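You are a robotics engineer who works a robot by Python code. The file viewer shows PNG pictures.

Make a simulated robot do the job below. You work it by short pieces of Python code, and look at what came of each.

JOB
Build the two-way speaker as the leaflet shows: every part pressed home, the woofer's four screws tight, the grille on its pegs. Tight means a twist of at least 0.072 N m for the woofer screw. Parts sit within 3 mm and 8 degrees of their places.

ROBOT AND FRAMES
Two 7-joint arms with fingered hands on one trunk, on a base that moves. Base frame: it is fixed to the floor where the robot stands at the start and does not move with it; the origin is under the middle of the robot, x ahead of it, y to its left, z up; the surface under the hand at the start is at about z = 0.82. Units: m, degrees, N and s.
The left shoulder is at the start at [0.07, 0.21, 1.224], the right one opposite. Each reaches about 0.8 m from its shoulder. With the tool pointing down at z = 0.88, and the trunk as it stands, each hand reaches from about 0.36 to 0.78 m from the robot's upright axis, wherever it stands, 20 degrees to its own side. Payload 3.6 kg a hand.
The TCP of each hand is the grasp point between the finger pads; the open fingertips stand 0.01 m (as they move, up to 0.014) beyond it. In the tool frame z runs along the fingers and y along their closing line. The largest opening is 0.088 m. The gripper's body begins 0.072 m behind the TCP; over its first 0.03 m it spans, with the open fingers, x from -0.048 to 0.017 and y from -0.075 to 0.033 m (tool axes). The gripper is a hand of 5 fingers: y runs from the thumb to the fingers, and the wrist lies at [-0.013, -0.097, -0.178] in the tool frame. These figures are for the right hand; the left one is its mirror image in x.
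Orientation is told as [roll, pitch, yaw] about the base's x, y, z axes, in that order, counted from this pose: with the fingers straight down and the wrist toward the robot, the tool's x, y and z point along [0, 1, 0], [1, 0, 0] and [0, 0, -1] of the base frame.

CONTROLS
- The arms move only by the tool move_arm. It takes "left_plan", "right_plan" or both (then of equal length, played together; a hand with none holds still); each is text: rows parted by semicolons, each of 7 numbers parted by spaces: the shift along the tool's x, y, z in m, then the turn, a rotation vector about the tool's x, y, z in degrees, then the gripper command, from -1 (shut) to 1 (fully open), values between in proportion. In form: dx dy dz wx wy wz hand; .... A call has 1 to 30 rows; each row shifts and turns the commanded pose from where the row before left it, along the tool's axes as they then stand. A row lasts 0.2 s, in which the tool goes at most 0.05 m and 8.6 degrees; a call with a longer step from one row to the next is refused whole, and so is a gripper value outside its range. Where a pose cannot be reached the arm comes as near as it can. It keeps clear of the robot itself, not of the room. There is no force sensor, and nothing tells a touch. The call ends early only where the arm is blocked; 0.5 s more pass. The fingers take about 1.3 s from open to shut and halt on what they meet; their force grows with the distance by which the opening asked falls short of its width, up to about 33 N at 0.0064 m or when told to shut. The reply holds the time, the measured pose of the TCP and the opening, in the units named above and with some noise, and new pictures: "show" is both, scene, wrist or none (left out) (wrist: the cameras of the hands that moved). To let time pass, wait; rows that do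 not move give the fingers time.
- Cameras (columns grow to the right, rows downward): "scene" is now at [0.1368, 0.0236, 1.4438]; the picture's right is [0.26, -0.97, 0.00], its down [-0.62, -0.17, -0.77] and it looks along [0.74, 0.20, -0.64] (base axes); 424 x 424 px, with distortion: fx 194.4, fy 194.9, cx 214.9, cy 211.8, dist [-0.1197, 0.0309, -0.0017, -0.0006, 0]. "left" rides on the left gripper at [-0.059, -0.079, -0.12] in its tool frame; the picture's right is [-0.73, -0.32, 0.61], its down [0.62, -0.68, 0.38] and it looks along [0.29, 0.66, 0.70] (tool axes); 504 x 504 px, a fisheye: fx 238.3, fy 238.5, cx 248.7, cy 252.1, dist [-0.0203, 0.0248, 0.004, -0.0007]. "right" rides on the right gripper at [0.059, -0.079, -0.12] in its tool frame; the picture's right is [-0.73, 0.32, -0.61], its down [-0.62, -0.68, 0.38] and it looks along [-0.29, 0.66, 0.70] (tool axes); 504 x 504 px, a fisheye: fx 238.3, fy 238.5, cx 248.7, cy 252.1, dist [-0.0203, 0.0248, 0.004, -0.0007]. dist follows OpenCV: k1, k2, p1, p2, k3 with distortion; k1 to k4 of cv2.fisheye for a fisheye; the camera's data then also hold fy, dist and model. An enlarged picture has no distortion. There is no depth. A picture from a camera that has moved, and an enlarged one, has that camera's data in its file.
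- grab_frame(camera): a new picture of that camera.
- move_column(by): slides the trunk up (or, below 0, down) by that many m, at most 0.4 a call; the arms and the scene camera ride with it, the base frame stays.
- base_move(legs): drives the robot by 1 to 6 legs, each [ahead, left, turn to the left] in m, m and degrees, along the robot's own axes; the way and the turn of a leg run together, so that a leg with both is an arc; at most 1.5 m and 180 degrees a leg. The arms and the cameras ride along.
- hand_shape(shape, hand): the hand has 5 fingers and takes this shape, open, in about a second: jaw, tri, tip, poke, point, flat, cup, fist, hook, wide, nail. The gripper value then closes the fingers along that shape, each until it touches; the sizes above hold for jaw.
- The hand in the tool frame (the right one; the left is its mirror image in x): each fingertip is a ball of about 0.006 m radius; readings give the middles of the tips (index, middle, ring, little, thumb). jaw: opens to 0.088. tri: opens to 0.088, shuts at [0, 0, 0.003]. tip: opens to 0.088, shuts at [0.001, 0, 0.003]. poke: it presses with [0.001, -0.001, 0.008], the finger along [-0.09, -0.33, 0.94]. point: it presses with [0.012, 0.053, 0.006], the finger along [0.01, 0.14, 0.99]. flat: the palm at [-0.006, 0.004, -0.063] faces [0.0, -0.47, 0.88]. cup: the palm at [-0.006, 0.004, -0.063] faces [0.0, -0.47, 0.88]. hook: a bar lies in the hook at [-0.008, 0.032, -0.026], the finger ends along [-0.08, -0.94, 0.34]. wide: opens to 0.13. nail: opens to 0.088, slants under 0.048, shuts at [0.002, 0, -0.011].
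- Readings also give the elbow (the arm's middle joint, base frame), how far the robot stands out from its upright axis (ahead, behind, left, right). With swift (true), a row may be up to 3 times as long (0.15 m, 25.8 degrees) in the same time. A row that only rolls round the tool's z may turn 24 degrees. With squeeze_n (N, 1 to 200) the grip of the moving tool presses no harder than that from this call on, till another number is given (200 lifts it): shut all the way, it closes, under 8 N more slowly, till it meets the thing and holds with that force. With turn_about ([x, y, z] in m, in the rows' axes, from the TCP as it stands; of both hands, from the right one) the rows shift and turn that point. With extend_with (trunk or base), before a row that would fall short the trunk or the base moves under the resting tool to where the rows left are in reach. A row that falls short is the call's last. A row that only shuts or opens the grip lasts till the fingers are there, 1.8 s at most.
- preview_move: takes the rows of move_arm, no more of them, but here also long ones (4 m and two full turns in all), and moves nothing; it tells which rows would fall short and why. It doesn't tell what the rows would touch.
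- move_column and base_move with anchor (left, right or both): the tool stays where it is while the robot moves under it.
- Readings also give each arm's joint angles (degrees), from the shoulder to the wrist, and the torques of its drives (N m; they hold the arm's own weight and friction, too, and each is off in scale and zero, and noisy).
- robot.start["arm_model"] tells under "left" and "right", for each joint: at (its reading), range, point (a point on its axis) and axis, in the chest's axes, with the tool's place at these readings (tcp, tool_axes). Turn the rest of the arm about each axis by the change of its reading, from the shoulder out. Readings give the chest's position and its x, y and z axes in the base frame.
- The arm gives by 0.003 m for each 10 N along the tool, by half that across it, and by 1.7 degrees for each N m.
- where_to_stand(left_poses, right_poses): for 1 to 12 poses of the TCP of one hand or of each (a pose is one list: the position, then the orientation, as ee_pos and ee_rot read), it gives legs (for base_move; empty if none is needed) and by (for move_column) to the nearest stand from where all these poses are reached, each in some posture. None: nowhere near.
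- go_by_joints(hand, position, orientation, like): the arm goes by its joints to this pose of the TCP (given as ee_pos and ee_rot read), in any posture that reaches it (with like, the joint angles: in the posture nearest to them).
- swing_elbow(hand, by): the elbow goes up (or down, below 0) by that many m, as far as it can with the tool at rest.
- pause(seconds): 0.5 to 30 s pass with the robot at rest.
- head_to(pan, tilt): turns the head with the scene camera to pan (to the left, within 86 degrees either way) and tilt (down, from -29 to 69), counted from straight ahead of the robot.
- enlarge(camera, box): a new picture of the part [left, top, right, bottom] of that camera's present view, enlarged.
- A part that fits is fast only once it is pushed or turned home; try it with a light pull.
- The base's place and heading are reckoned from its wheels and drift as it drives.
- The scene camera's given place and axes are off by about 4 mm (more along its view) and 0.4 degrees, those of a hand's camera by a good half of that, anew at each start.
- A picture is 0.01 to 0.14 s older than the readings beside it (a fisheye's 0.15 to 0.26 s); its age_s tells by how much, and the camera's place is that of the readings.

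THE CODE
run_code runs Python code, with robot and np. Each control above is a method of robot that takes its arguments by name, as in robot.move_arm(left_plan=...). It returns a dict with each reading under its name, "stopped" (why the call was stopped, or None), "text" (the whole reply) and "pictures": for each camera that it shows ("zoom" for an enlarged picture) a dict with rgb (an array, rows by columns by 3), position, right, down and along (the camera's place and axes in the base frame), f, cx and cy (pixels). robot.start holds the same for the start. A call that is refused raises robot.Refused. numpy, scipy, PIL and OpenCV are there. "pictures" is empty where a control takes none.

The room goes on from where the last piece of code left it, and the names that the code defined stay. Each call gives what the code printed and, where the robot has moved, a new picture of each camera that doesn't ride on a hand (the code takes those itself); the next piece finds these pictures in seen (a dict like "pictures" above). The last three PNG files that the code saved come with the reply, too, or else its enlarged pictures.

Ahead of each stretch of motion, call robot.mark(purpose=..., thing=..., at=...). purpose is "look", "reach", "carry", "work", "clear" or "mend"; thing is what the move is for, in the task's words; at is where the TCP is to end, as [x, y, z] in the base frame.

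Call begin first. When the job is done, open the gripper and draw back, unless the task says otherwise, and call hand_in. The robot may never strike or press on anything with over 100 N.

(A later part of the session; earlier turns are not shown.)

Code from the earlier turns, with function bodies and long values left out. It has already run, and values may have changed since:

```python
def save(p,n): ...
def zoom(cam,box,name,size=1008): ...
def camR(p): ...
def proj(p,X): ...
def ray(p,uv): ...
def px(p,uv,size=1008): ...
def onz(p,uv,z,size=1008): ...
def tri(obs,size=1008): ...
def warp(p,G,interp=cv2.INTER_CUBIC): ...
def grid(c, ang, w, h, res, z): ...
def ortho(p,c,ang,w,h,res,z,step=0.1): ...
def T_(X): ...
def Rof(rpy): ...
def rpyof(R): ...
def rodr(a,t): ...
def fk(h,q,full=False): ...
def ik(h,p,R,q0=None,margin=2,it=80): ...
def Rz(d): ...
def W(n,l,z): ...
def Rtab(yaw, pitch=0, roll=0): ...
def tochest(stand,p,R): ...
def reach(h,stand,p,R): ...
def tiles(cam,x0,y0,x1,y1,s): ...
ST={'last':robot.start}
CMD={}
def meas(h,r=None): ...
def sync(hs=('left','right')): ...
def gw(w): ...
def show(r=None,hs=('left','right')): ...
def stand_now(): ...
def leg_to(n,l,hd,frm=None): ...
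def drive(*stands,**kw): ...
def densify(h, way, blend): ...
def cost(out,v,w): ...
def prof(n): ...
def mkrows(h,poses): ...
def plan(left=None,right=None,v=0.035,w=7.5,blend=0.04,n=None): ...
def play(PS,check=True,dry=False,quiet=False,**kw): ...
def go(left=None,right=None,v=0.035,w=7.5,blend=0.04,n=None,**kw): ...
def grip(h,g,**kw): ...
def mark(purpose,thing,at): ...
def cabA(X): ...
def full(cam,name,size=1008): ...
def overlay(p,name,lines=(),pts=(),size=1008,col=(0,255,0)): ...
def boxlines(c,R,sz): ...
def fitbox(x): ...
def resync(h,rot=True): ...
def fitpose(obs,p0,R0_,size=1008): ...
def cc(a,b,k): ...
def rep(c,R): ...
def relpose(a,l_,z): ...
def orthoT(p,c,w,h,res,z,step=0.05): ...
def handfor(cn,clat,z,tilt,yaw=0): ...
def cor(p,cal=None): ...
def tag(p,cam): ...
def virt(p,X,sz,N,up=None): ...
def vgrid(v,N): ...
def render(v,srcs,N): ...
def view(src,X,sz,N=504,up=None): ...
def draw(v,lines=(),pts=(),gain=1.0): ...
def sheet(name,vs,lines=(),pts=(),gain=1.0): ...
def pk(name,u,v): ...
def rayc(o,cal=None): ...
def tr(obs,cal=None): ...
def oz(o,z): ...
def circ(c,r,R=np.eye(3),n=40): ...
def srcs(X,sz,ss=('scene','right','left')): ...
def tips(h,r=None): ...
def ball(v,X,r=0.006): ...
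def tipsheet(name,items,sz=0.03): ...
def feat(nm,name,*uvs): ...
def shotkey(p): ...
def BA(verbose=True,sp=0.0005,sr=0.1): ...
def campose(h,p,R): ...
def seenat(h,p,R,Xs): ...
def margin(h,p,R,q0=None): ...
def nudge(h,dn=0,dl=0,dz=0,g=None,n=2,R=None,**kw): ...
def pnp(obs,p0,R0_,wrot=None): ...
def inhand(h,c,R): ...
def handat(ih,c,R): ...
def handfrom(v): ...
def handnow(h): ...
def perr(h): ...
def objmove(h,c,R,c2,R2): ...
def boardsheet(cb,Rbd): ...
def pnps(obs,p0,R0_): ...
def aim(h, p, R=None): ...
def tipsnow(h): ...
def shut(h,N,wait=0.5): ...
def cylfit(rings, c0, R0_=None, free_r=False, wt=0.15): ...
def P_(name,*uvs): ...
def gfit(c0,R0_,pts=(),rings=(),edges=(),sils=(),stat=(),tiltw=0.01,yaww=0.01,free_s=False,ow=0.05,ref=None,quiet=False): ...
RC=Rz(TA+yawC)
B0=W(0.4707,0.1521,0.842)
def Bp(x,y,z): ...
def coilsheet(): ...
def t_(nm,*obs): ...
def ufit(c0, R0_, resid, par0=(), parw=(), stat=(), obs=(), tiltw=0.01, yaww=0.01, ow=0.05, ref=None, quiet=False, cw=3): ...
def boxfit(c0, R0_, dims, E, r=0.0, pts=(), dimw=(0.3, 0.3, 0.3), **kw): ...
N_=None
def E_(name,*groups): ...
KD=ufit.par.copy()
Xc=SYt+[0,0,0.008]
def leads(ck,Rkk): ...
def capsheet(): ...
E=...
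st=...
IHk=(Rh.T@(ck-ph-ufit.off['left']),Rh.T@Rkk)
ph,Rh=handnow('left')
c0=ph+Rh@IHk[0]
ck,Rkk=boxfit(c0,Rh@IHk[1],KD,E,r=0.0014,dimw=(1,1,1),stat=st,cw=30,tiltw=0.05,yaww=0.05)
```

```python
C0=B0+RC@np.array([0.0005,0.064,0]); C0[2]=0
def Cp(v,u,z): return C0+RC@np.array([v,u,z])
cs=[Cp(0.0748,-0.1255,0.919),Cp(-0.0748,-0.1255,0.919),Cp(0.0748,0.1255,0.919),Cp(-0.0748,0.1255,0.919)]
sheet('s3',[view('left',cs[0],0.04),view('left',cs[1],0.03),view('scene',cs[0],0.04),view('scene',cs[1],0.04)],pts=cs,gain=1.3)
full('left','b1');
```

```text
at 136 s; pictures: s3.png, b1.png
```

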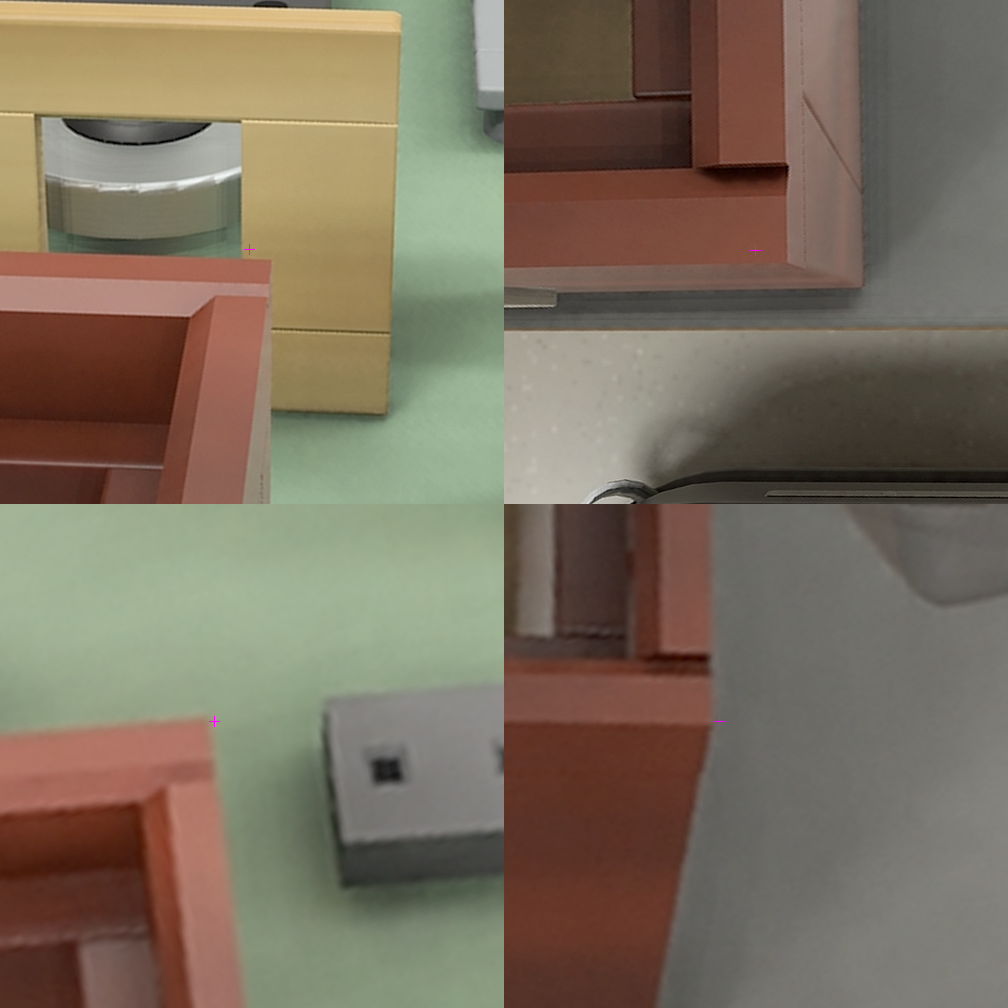

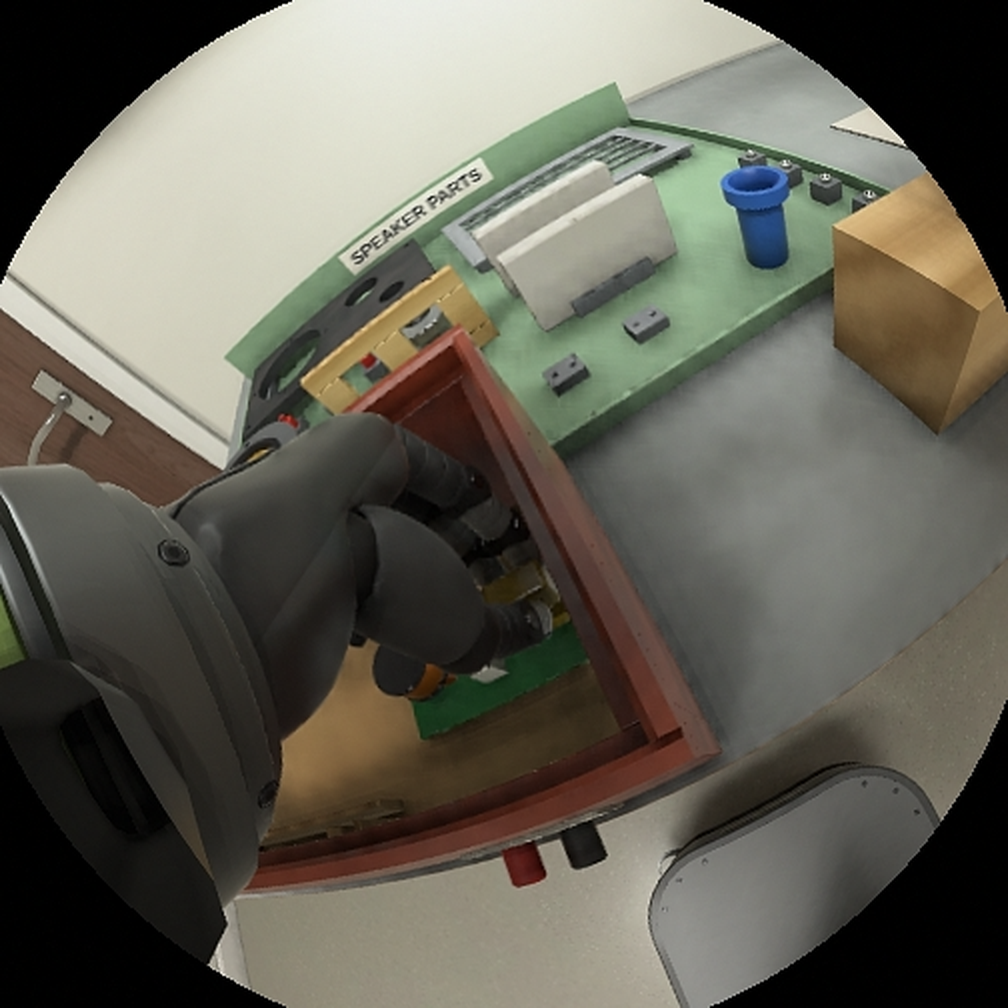

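```python
sheet('s4',[view('left',Bp(-0.024,0.042,0),0.03)],gain=1.3)
st2=st+[(pk('s3',271,261),cs[0]),(pk('s3',788,263),cs[1]),(pk('s3',209,718),cs[0]),(pk('s3',711,722),cs[1]),(pk('s2',244,70),Bp(0.024,-0.042,0))][:4]
ck,Rkk=boxfit(c0+[0,0,0.002],Rh@IHk[1],KD,E,r=0.0014,dimw=(1,1,1),stat=st2,cw=30,tiltw=0.05,yaww=0.05); print(ufit.res.round(2))
leads(ck,Rkk); print('in hand',Rh.T@(ck-ph-ufit.off['left']),IHk[0])
```

```text
centre [0.4721 0.124  0.8559] rpy [ 1.34 -0.73  0.93] par [11.9  21.82 16.16] rms 0.22 max 0.67 {'left': [0.1, 2.1, 1.0], 'scene': [0.5, -0.6, -1.3]}
[-0.03  0.    0.03 -0.02 -0.06  0.04  0.04 -0.04 -0.26 -0.35 -0.24  0.13  0.24  0.17 -0.21  0.52  0.25 -0.41  0.09 -0.06  0.08 -0.42 -0.12  0.67 -0.07 -0.01
 -0.05  0.14 -0.02  0.05 -0.14  0.02]
leads rel holes [array([ 1.1, -1. ,  0.1]), array([ 1.1, -1. , -0.2])]
in hand [0.0007 0.0007 0.0123] [0.0009 0.0006 0.0124]
at 136 s; pictures: s4.png
```

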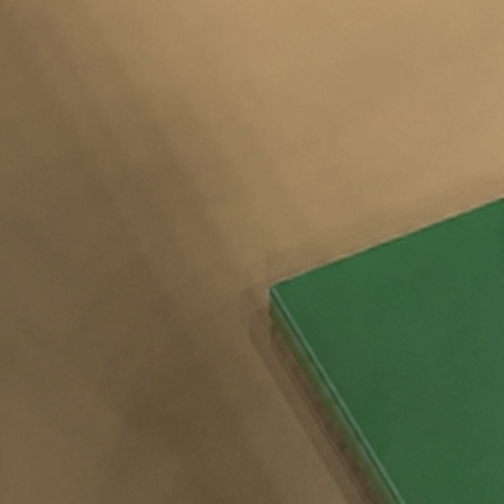

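```python
nudge('left',-0.001,0.0012,0.0,n=2)
perr('left'); print([ST['last']['left_fingertips'][i] for i in (0,1,4)])
capsheet(); sheet('s3',[view('left',cs[0],0.04),view('left',cs[1],0.03)],gain=1.3)
```

```text
left T [0.4707 0.1261 0.8671] err mm [-0.5 -0.6 -1.5] deg [-0.1 -0.3  0.1] w 0.0083 q [  87   21 -128  123   26  -72  131] elb [0.43 0.4  1.2 ]
left now [0.471  0.1269 0.8681] err [-0.2  0.2 -0.4] [ 0.15 -0.06  0.  ]
[[-0.0083, 0.0093, 0.0028], [0.0074, 0.0094, 0.0031], [0.0006, -0.011, 0.0018]]
at 137 s; pictures: scene, s1.png, s2.png, s3.png
```

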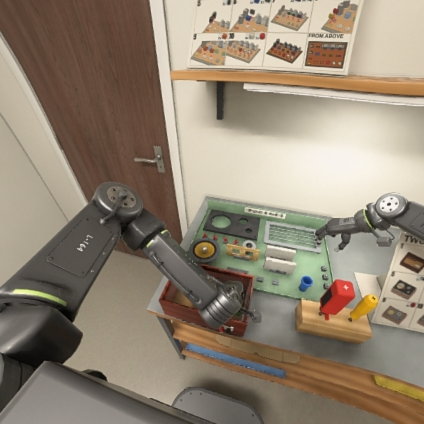

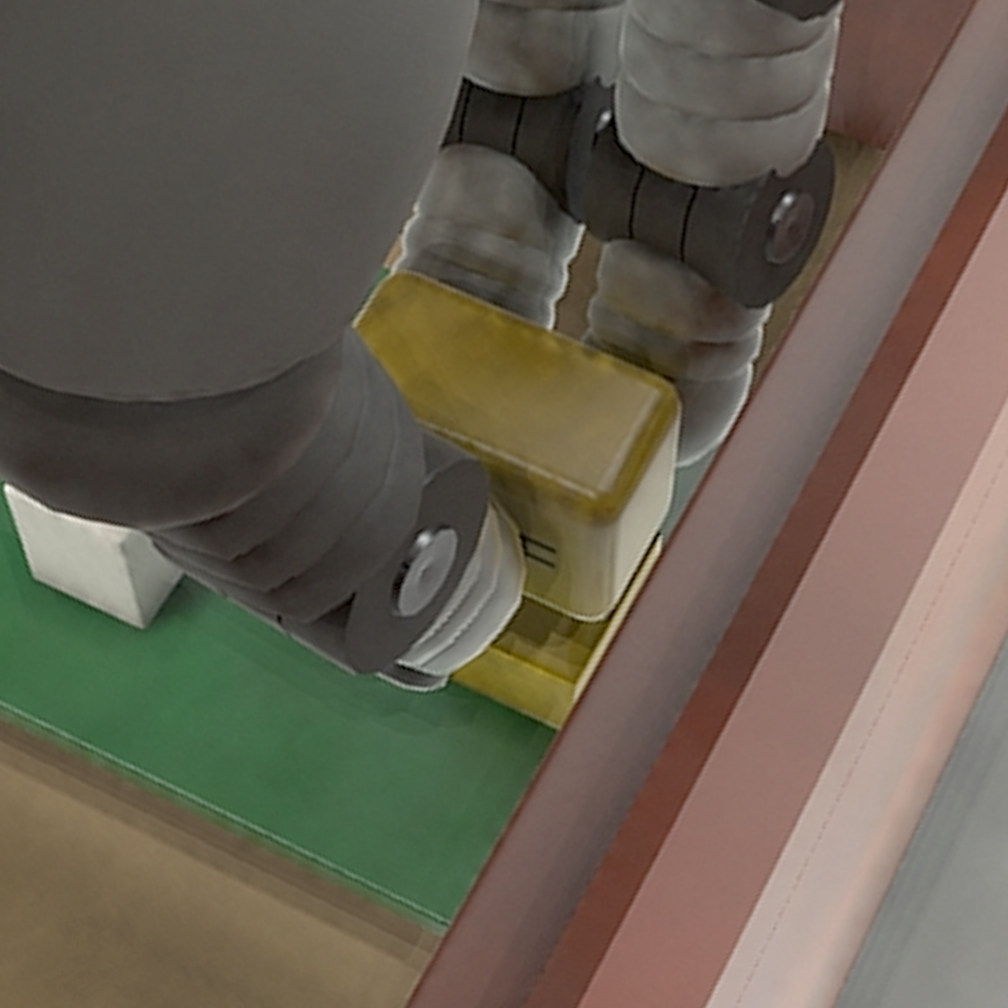

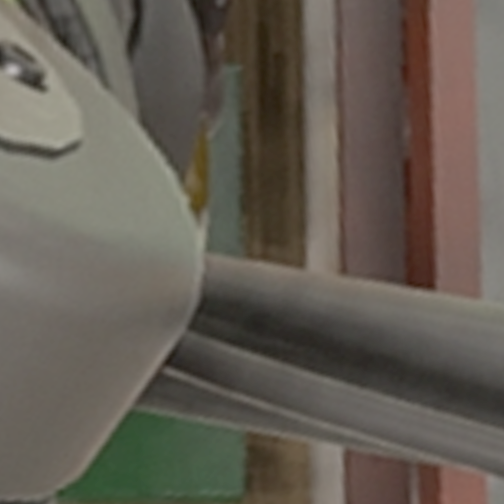

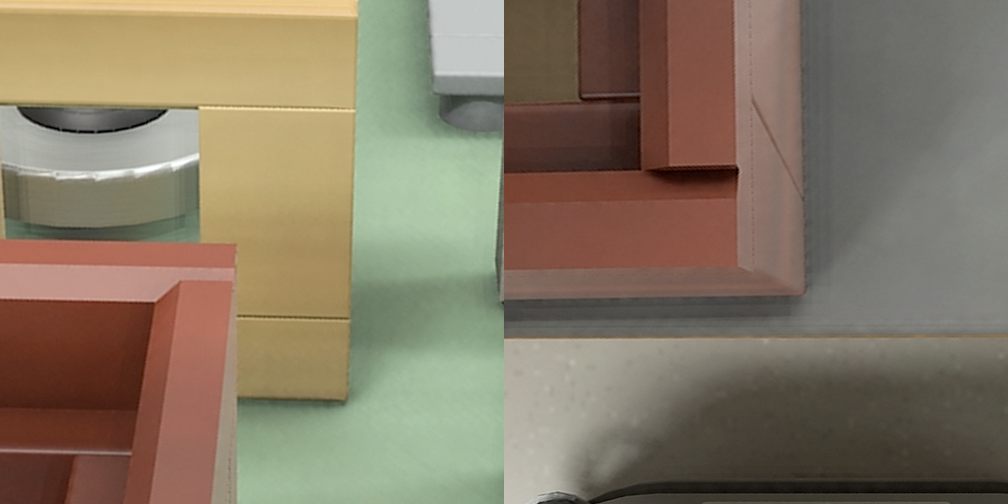

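```python
def capfit(E,st):
    global ck,Rkk
    ph,Rh=handnow('left'); c0=ph+Rh@IHk[0]
    ck,Rkk=boxfit(c0,Rh@IHk[1],KD,E,r=0.0014,dimw=(1,1,1),stat=st,cw=30,tiltw=0.05,yaww=0.05); leads(ck,Rkk); print('in hand',Rh.T@(ck-ph-ufit.off['left']))
E=E_('s1',((1,N_,1),[(440,284),(620,360)]),((1,-1,N_),[(679,430),(672,490)]),((N_,-1,0),[(650,548),(615,608)]),((-1,N_,0),[(530,599),(570,617)]),((N_,1,1),[(360,318),(386,280)]))
st=[(pk('s1',143,630),Bp(-0.014,-0.005,0)),(pk('s1',122,544),Bp(-0.014,-0.005,0.0135)),(pk('s1',3,488),Bp(-0.014,0.005,0.0135)),(pk('s1',33,577),Bp(-0.014,0.005,0)),(pk('s1',661,535),Bp(0.007,-0.037,0.008)),(pk('s1',575,687),Bp(-0.007,-0.037,0.008)),(pk('s3',237,244),cs[0]),(pk('s3',738,267),cs[1])]
capfit(E,st)
```

```text
centre [0.472  0.125  0.8548] rpy [ 0.25 -1.38  0.91] par [11.88 21.83 16.16] rms 0.18 max 0.74 {'left': [0.3, -0.7, -0.7]}
leads rel holes [array([ 1.1, -0.1, -1.1]), array([ 1.1, -0.1, -1.2])]
in hand [0.0007 0.0009 0.0126]
at 137 s; pictures: none, as the robot has not moved
```

```python
p0=CMD['left'][0]
go(left=[(p0+W(-0.0005,0,-0.0005),),(p0+W(-0.0005,0,-0.0055),)],v=0.002,blend=0.0003)
perr('left'); print([ST['last']['left_fingertips'][i] for i in (0,1,4)],ST['last']['left_joint torques'])
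capsheet(); sheet('s3',[view('left',cs[0],0.04),view('left',cs[1],0.03)],gain=1.3)
```

```text
left T [0.4704 0.1247 0.8643] err mm [-0.4 -2.   1.2] deg [ 0.  -0.3  0.1] w 0.0088 q [  86   20 -128  122   25  -72  132] elb [0.43 0.4  1.2 ]
left now [0.4703 0.1246 0.8632] err [-0.5 -2.1  0.1] [ 0.06 -0.09  0.09]
[[-0.0083, 0.0093, 0.0028], [0.0074, 0.0094, 0.0031], [0.0006, -0.011, 0.0018]] [7.67, -0.19, 2.37, 1.94, 0.52, 0.41, -0.02]
at 138 s; pictures: scene, s1.png, s2.png, s3.png
```

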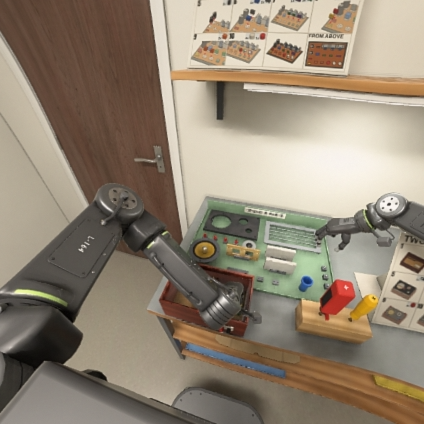

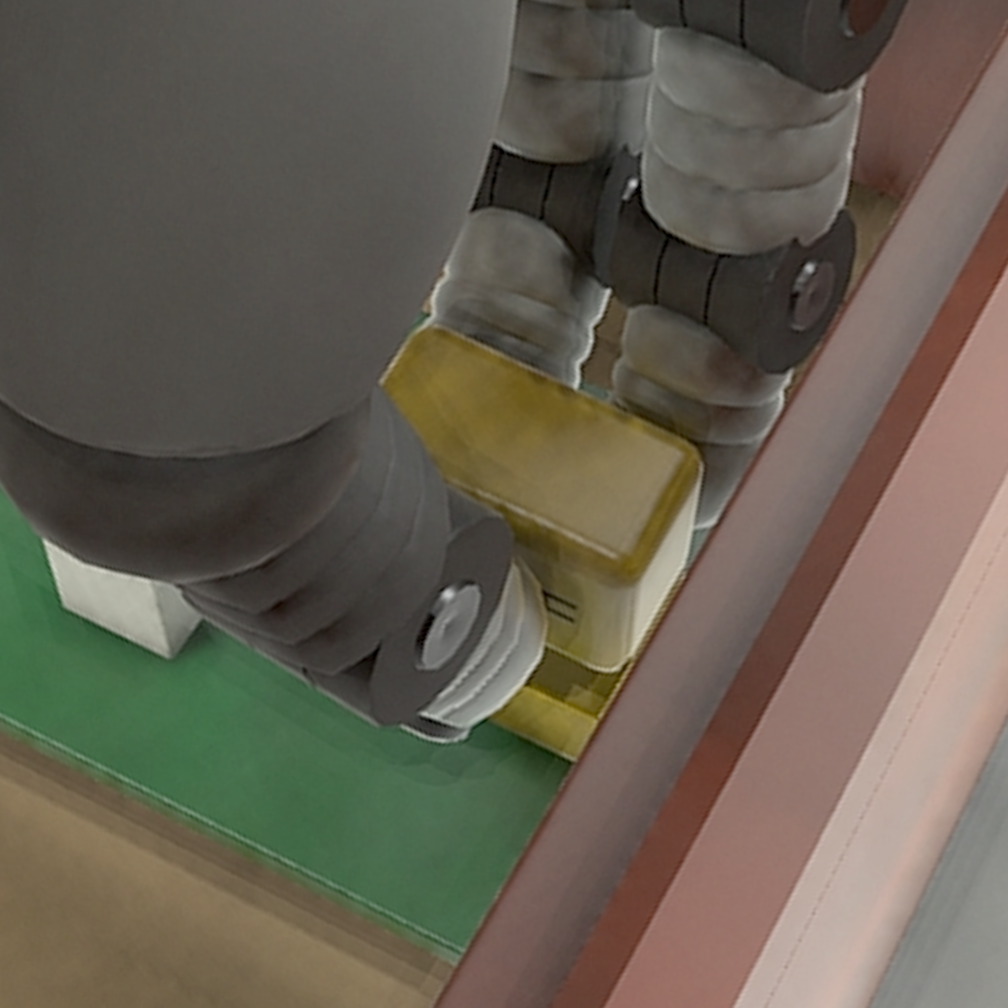

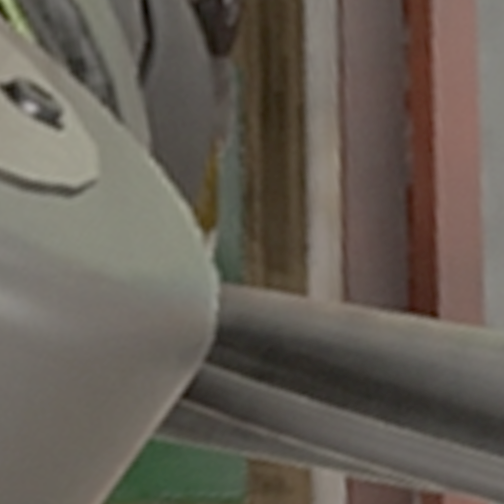

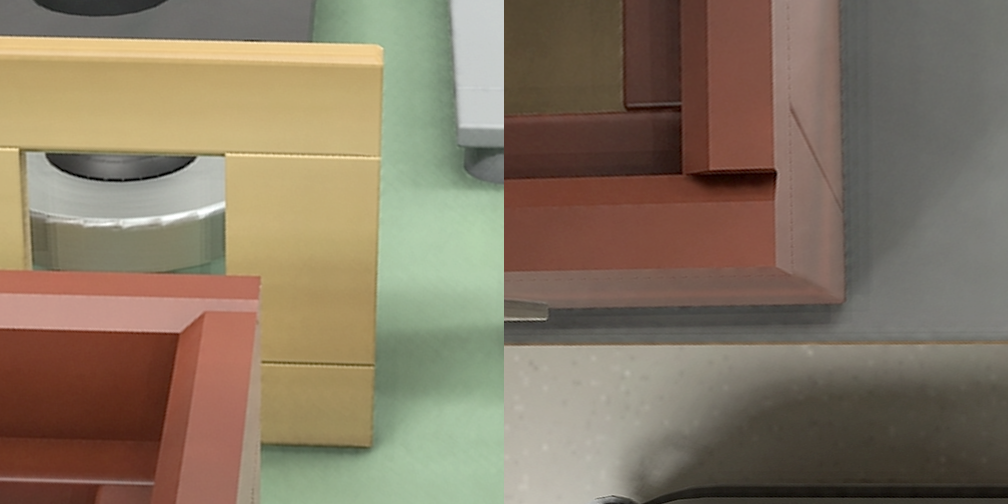

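```python
E=E_('s1',((1,N_,1),[(470,338),(640,416)]),((1,-1,N_),[(700,485),(692,545)]),((N_,-1,0),[(672,594),(632,657)]),((-1,N_,0),[(550,651),(590,670)]),((N_,1,1),[(388,372),(412,336)]))
st=[(pk('s1',170,659),Bp(-0.014,-0.005,0)),(pk('s1',63,606),Bp(-0.014,0.005,0)),(pk('s1',596,718),Bp(-0.007,-0.037,0.008)),(pk('s3',261,277),cs[0]),(pk('s3',776,267),cs[1])]
capfit(E,st)
```

```text
centre [0.4715 0.1249 0.8533] rpy [ 0.93 -1.64  0.07] par [11.91 21.83 16.16] rms 0.17 max 0.59 {'left': [0.3, 1.2, 2.1]}
leads rel holes [array([ 0.7, -0.2, -2.6]), array([ 0.6, -0.2, -2.8])]
in hand [0.0009 0.0011 0.012 ]
at 138 s; pictures: none, as the robot has not moved
```

```python
nudge('left',0,0.0005,-0.0085,n=6,squeeze_n=16); perr('left'); print(ST['last']['left_joint torques'])
va=view('left',Xc,0.06)
capsheet(); sheet('s3',[view('left',cs[0],0.04),view('left',cs[1],0.03)],gain=1.3)
```

```text
left T [0.4706 0.1249 0.8596] err mm [-0.1 -2.3  5. ] deg [ 0.  -0.5 -0. ] w 0.0082 q [  86   20 -128  122   24  -72  132] elb [0.43 0.4  1.19]
left now [0.47   0.1253 0.8598] err [-0.7 -1.9  5.2] [ 0.05 -0.39  0.07]
[4.43, -1.16, -1.02, 2.2, 1.77, 0.8, -0.15]
at 140 s; pictures: scene, s1.png, s2.png, s3.png
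```

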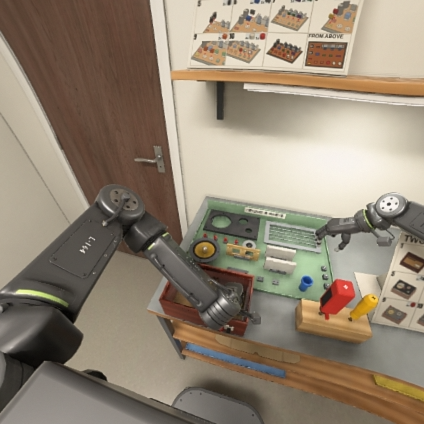

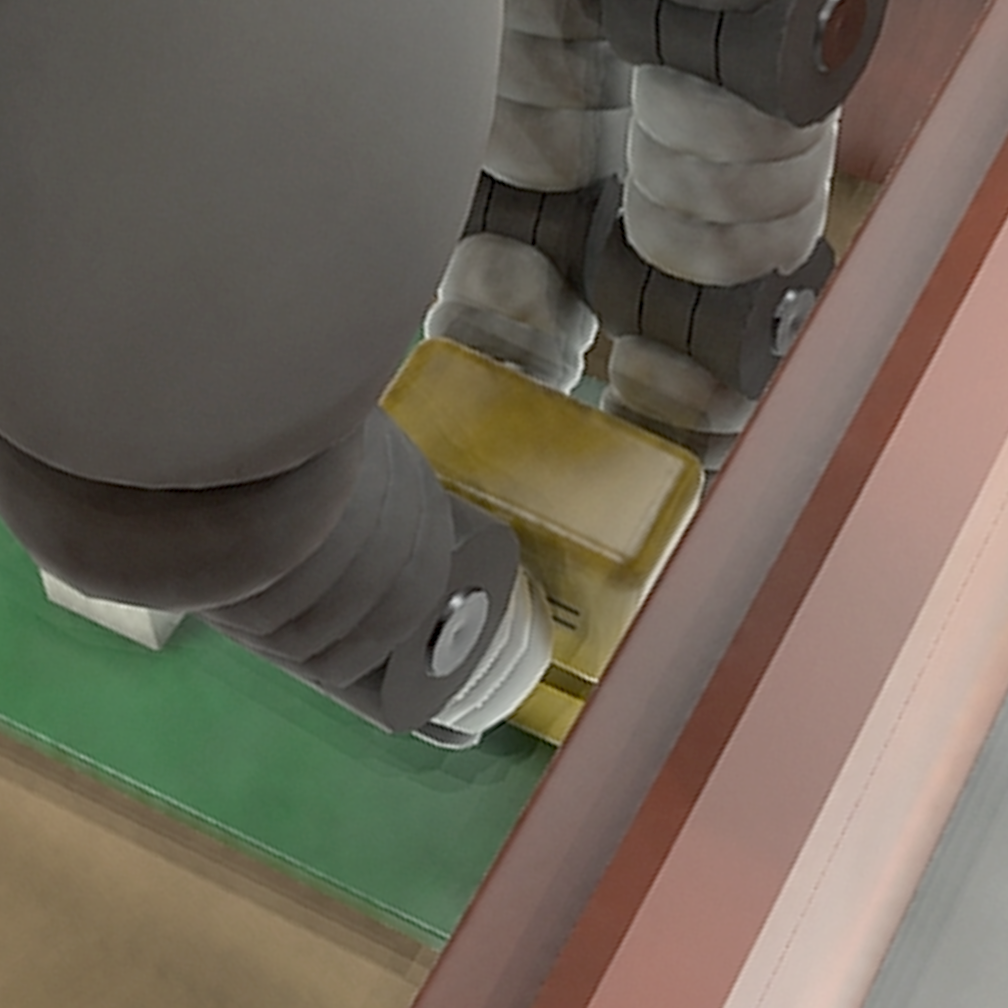

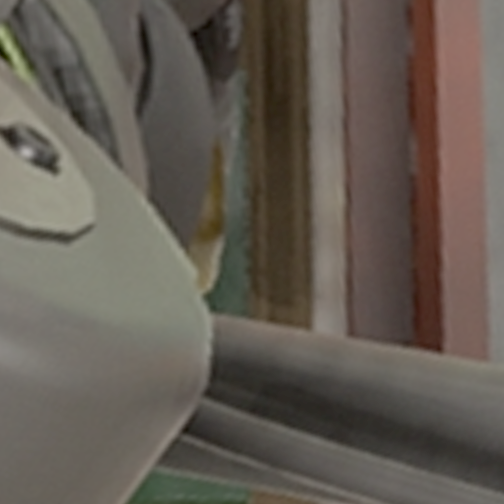

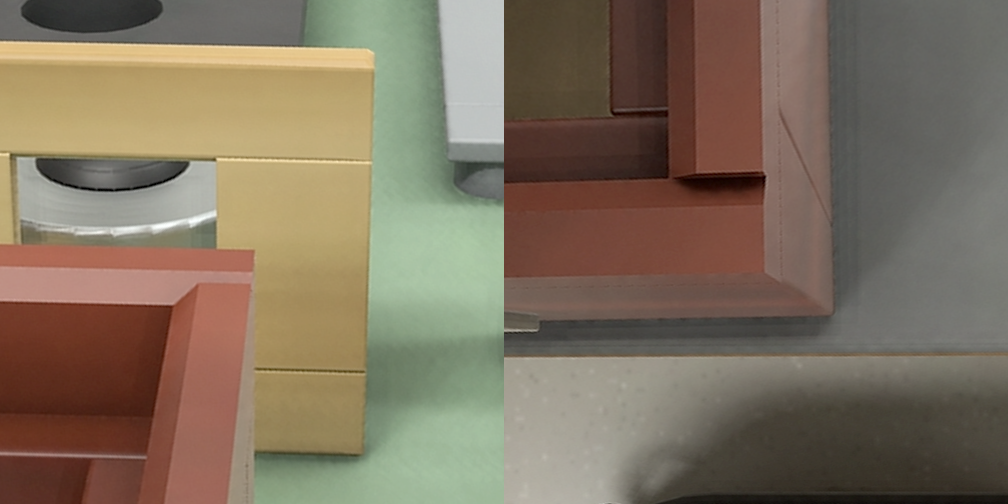

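```python
nudge('left',0,-0.0005,0.0085,n=4); perr('left'); print(ST['last']['left_joint torques'])
vb=view('left',Xc,0.06); sheet('s4',[va,vb],gain=1.4)
mark('clear','capacitor',W(0.52,0.42,1.0))
nudge('left',0,0,-0.001,g=gw(0.024),n=1,quiet=True,squeeze_n=200); grip('left',gw(0.024),quiet=True)
OL=(W(0.535,0.43,1.0),Rtab(-78,0))
print(seenat('left',*OL,[W(0.68,0.145,0.87),W(0.53,0.21,0.88),W(0.41,0.21,0.88),W(0.53,0.27,0.85)]))
p0=CMD['left'][0]
mark('reach','brace',W(0.679,0.1455,0.877))
Rbr=Rtab(0,0)
go(left=[(p0+W(0,0.008,0.11),),(W(0.51,0.30,1.0),Rtab(-45,0)),OL+(gw(0.02),)],right=[(W(0.67,0.0,1.0),Rtab(35,0)),(W(0.679,0.1455,0.97),Rbr,gw(0.03)),(W(0.679,0.1455,0.905),Rbr,gw(0.03))],blend=0.04)
perr('right')
Xb=W(0.679,0.1455,0.87)
sheet('s1',[view('right',Xb,0.16),view('left',Xb,0.16),view('scene',W(0.47,0.15,0.85),0.11),view('left',W(0.47,0.15,0.85),0.11)],gain=1.2,pts=list(tipsnow('right')[[0,1,4]]))
```

```text
left T [0.4696 0.1272 0.86  ] err mm [-1.1  0.5 -3.1] deg [ 0.1 -0.1  0. ] w 0.0075 q [  86   20 -128  122   25  -72  132] elb [0.43 0.4  1.2 ]
left now [0.4678 0.1257 0.8614] err [-2.9 -1.1 -1.7] [ 0.13 -0.04  0.05]
[11.57, -0.37, 5.25, 1.7, -0.21, -0.21, -0.02]
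[[422.0, 425.0], [555.0, 374.0], [683.0, 292.0], [596.0, 447.0]]
left T [0.5331 0.427  0.9988] err mm [-1.9 -3.  -1.2] deg [-0.5 -0.2 -0.1] w 0.0188 q [ 102   74 -112   96  127  -61  -69] elb [0.25 0.6  1.23]
right T [0.6799 0.1448 0.9051] err mm [ 0.9 -0.7  0.1] deg [-0.3 -0.3 -0.1] w 0.031 q [  90    3 -118   71   57  -55   89] elb [ 0.45 -0.1   1.21]
right now [0.6797 0.1482 0.9051] err [0.7 2.7 0.1] [-0.44 -0.06 -0.06]
at 148 s; pictures: scene, s4.png, s1.png
```

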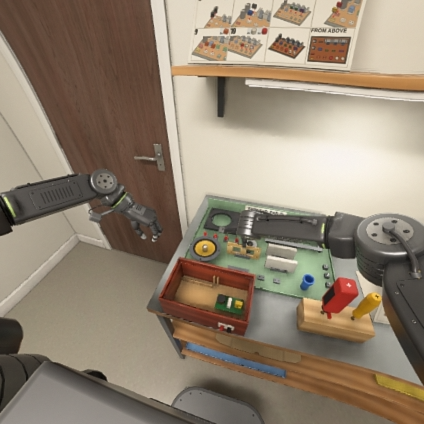

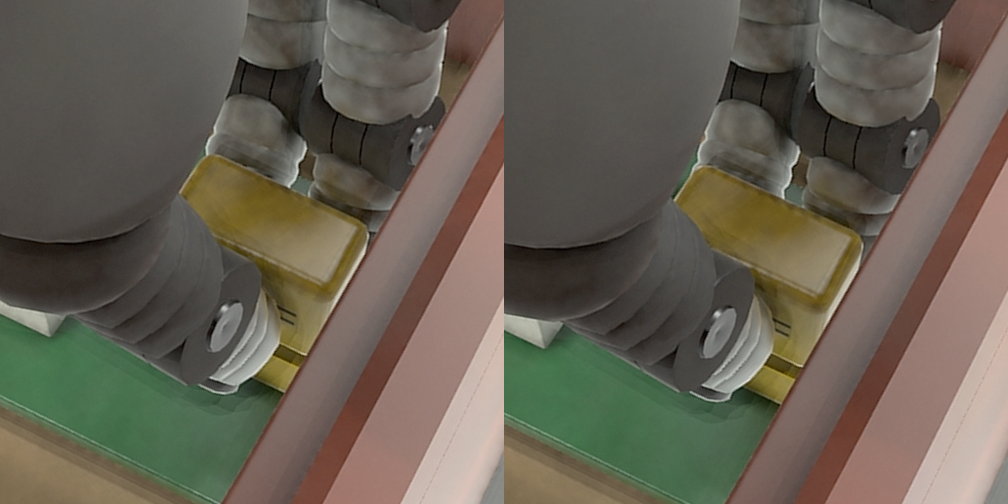

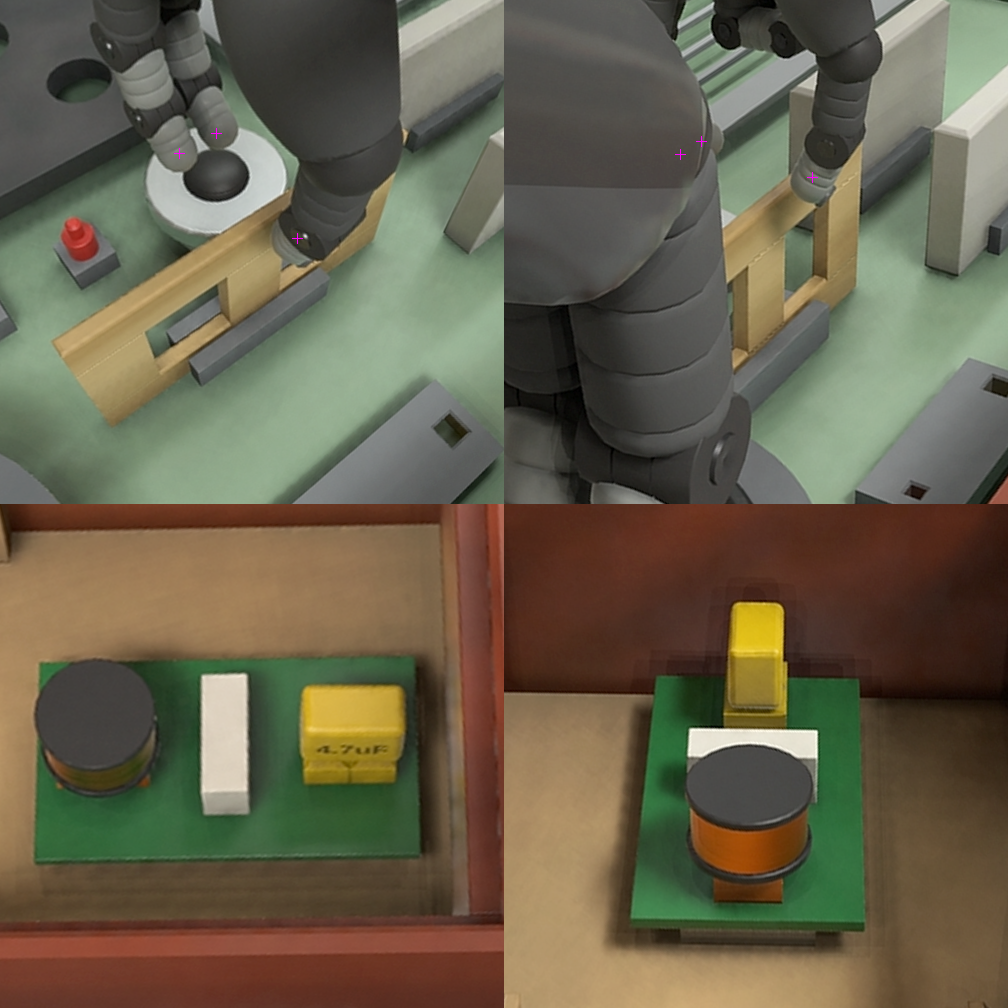

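```python
nudge('right',-0.001,-0.0005,-0.028,g=gw(0.022),n=4,quiet=True)
perr('right')
shut('right',14)
sheet('s2',[view('right',W(0.679,0.1455,0.87),0.09),view('left',W(0.679,0.1455,0.87),0.09)],gain=1.2)
mark('carry','brace',W(0.4712,0.2114,0.885))
cB=Cp(0,-0.0047,0)
p0=CMD['right'][0]; Rb90=Rtab(90.75,0)
print(margin('right',cB+[0,0,0.985],Rb90),margin('right',cB+[0,0,0.885],Rb90))
go(right=[(p0+[0,0,0.03],),(p0+[0,0,0.12],),(cB+[0,0,1.0],Rb90),(cB+[0,0,0.984],Rb90)],v=0.03,w=7,blend=0.025)
perr('right'); print(ST['last']['right_width'],[ST['last']['right_fingertips'][i] for i in (0,1,4)])
Xb=cB+[0,0,0.93]
sheet('s1',[view('left',Xb,0.17,1008)],gain=1.3); sheet('s3',[view('scene',Xb,0.17),view('right',Xb,0.17)],gain=1.3)
```

```text
right now [0.6798 0.1475 0.8765] err [ 1.8  2.5 -0.5] [-0.39 -0.1   0.05]
width 0.0019 [[0.0067, 0.0071, 0.0022], [-0.0083, 0.0082, 0.003], [-0.0005, -0.0059, 0.0015]]
(array([ 83.,  19., -93., 104.,  86., -50.,  -7.]), np.float64(0.0), array([ 0.43, -0.17,  1.18])) (array([ 107.,   -4., -143.,   97.,   22.,    5.,   81.]), np.float64(0.0), array([ 0.43, -0.06,  1.29]))
right T [0.4712 0.212  0.9836] err mm [ 0.7  0.6 -0.4] deg [-0.1  0.3  0. ] w 0.0021 q [  96   16 -108  104   96  -36   -6] elb [ 0.44 -0.16  1.25]
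right now [0.471  0.2127 0.9834] err [ 0.6  1.3 -0.6] [-0.33  0.27  0.09]
0.0021 [[0.0083, 0.0068, 0.0035], [-0.0083, 0.0082, 0.003], [-0.0005, -0.0059, 0.0015]]
at 156 s; pictures: scene, s2.png, s1.png, s3.png
```

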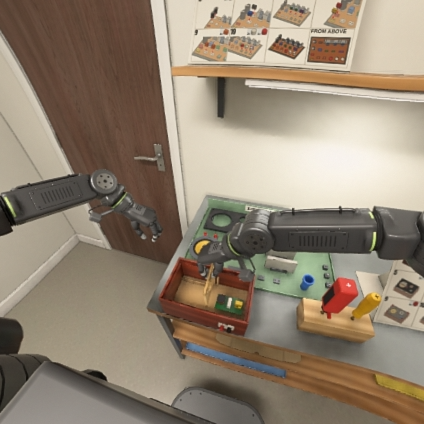

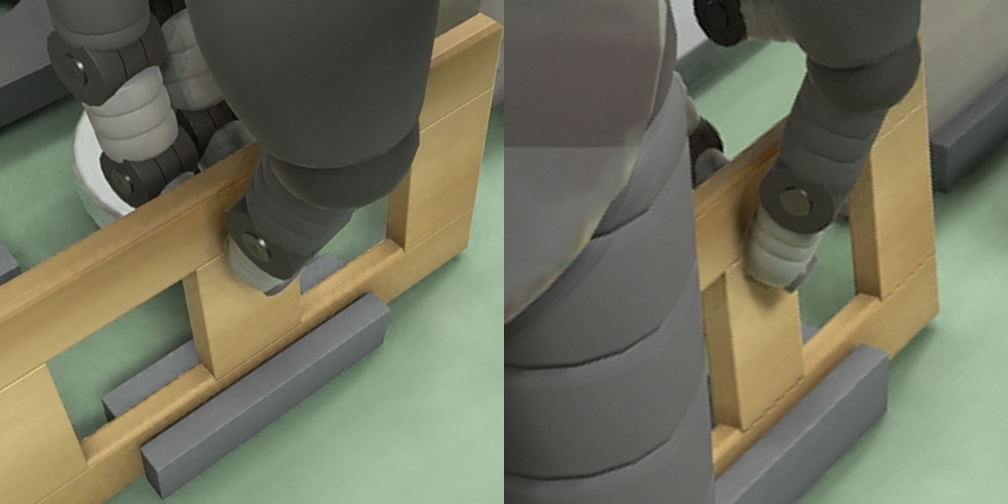

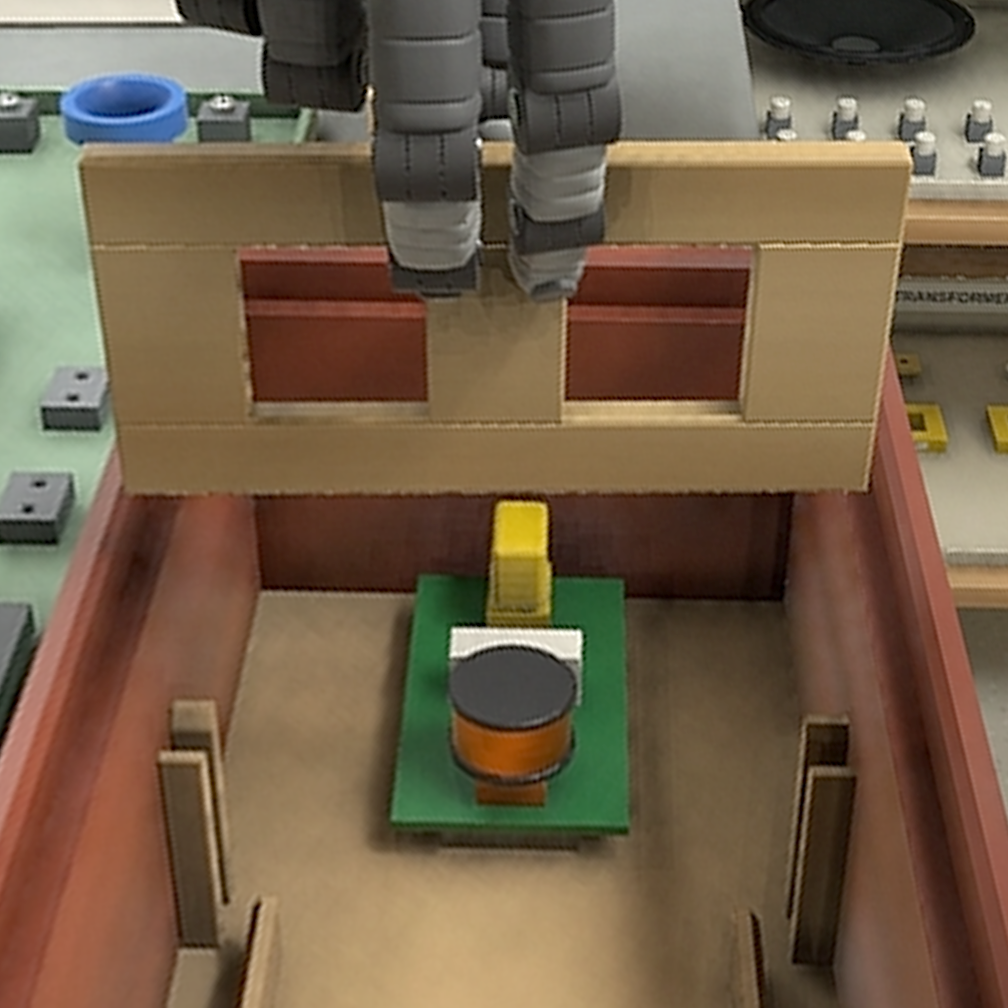

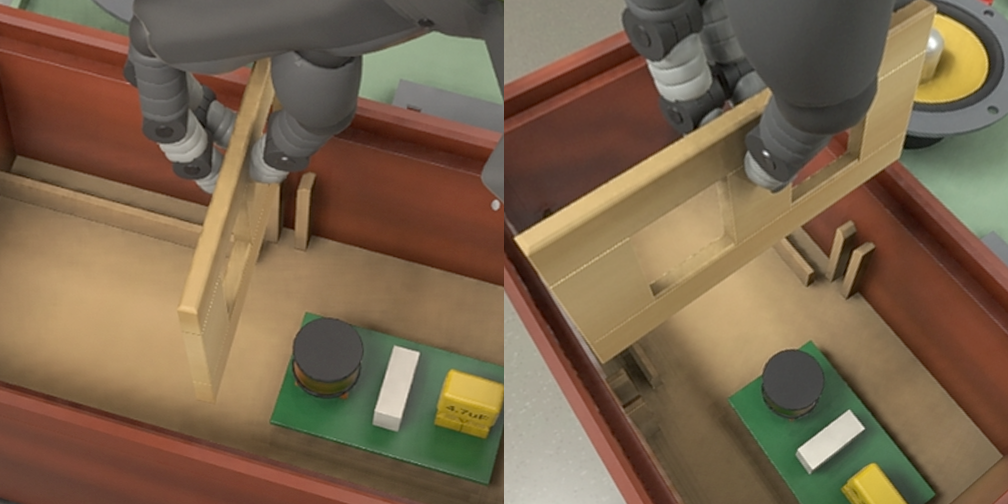

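```python
def bstat(name,**kw):
    m=dict(fl=(0.024,0.042,0),nl=(-0.024,0.042,0),fr=(0.024,-0.042,0),nr=(-0.024,-0.042,0))
    return [(pk(name,*uv),Bp(*m[k])) for k,uv in kw.items()]
st=bstat('s1',fl=(390,819),nl=(629,825),fr=(419,575),nr=(623,579))+bstat('s3',fl=(305,313),nl=(271,422),nr=(488,479))+bstat('s3',fl=(811,342),nl=(729,399))
E=E_('s1',((1,1,1),[(80,157)]),((1,1,0),[(126,492)]),((-1,1,0),[(868,490)]),((-1,1,1),[(910,158)]))+E_('s3',((-1,-1,1),[(527,254),(197,319)]),((-1,-1,0),[(602,362),(213,402)]),((1,-1,0),[(901,166)]),((1,-1,1),[(936,10)]),((-1,1,1),[(179,318)]),((-1,1,0),[(196,400)]))
cb,Rbr=boxfit(cB+[0,0,0.93],RC,(0.1255,0.006,0.062),E,dimw=(0.05,0.1,0.05),stat=st); BD=ufit.par.copy()
def relC(X): return (RC.T@(X-C0)*1000).round(1)
print([relC(cb+Rbr@[s*BD[0]/2,0,0]) for s in (1,-1)])
OFFS=dict(ufit.off)
def trs(*obs):
    A=np.zeros((3,3)); b=np.zeros(3)
    for o in obs:
        c,d=rayc(o); c=c+OFFS.get(o[0]['cam'],0); M=np.eye(3)-np.outer(d,d); A+=M; b+=M@c
    return np.linalg.solve(A,b)
def ozs(o,z):
    c,d=rayc(o); c=c+OFFS.get(o[0]['cam'],0); return c+d*(z-c[2])/d[2]
print('walls at floor',[relC(ozs(pk('s1',*uv),0.8305)) for uv in [(260,590),(784,600),(177,947),(832,963)]])
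print('rib tops',[relC(ozs(pk('s1',*uv),0.880)) for uv in [(160,752),(171,701),(855,768),(849,717)]])
print('rib feet',[relC(ozs(pk('s3',*uv),0.8305)) for uv in [(278,241),(294,247),(306,249),(838,281),(843,294),(851,298)]])
```

```text
centre [0.4722 0.2085 0.9332] rpy [-3.91 -0.17  2.08] par [125.     5.25  62.93] rms 0.50 max 1.36 {'left': [0.6, 0.9, 1.8], 'right': [0.6, -2.1, 2.9], 'scene': [-4.2, -1.1, 12.3]}
[array([ 64.2,  -6.1, 933.4]), array([-60.8,  -9. , 933. ])]
walls at floor [array([  62.4, -114.2,  830.5]), array([ -64. , -113.8,  830.5]), array([ 63.7,   2.7, 830.5]), array([-63.2,   3.3, 830.5])]
rib tops [array([ 62.4,   2.3, 880. ]), array([ 62.8, -12.1, 880. ]), array([-62.9,   3.1, 880. ]), array([-63.4, -11.1, 880. ])]
rib feet [array([ 58.3,  -0.8, 830.5]), array([ 57.5,  -7.9, 830.5]), array([ 58. , -12.8, 830.5]), array([ 57.4,  -1.9, 830.5]), array([ 54.8,  -9.1, 830.5]), array([ 56.7, -13.2, 830.5])]
at 156 s; pictures: none, as the robot has not moved
```

```python
sheet('s2',[view('scene',cB+W(-0.02,-0.01,0.93),0.14,1008)],gain=1.3); sheet('s3',[view('right',cB+[0,0,0.94],0.19,1008)],gain=1.3)
```

```text
at 156 s; pictures: s2.png, s3.png
```

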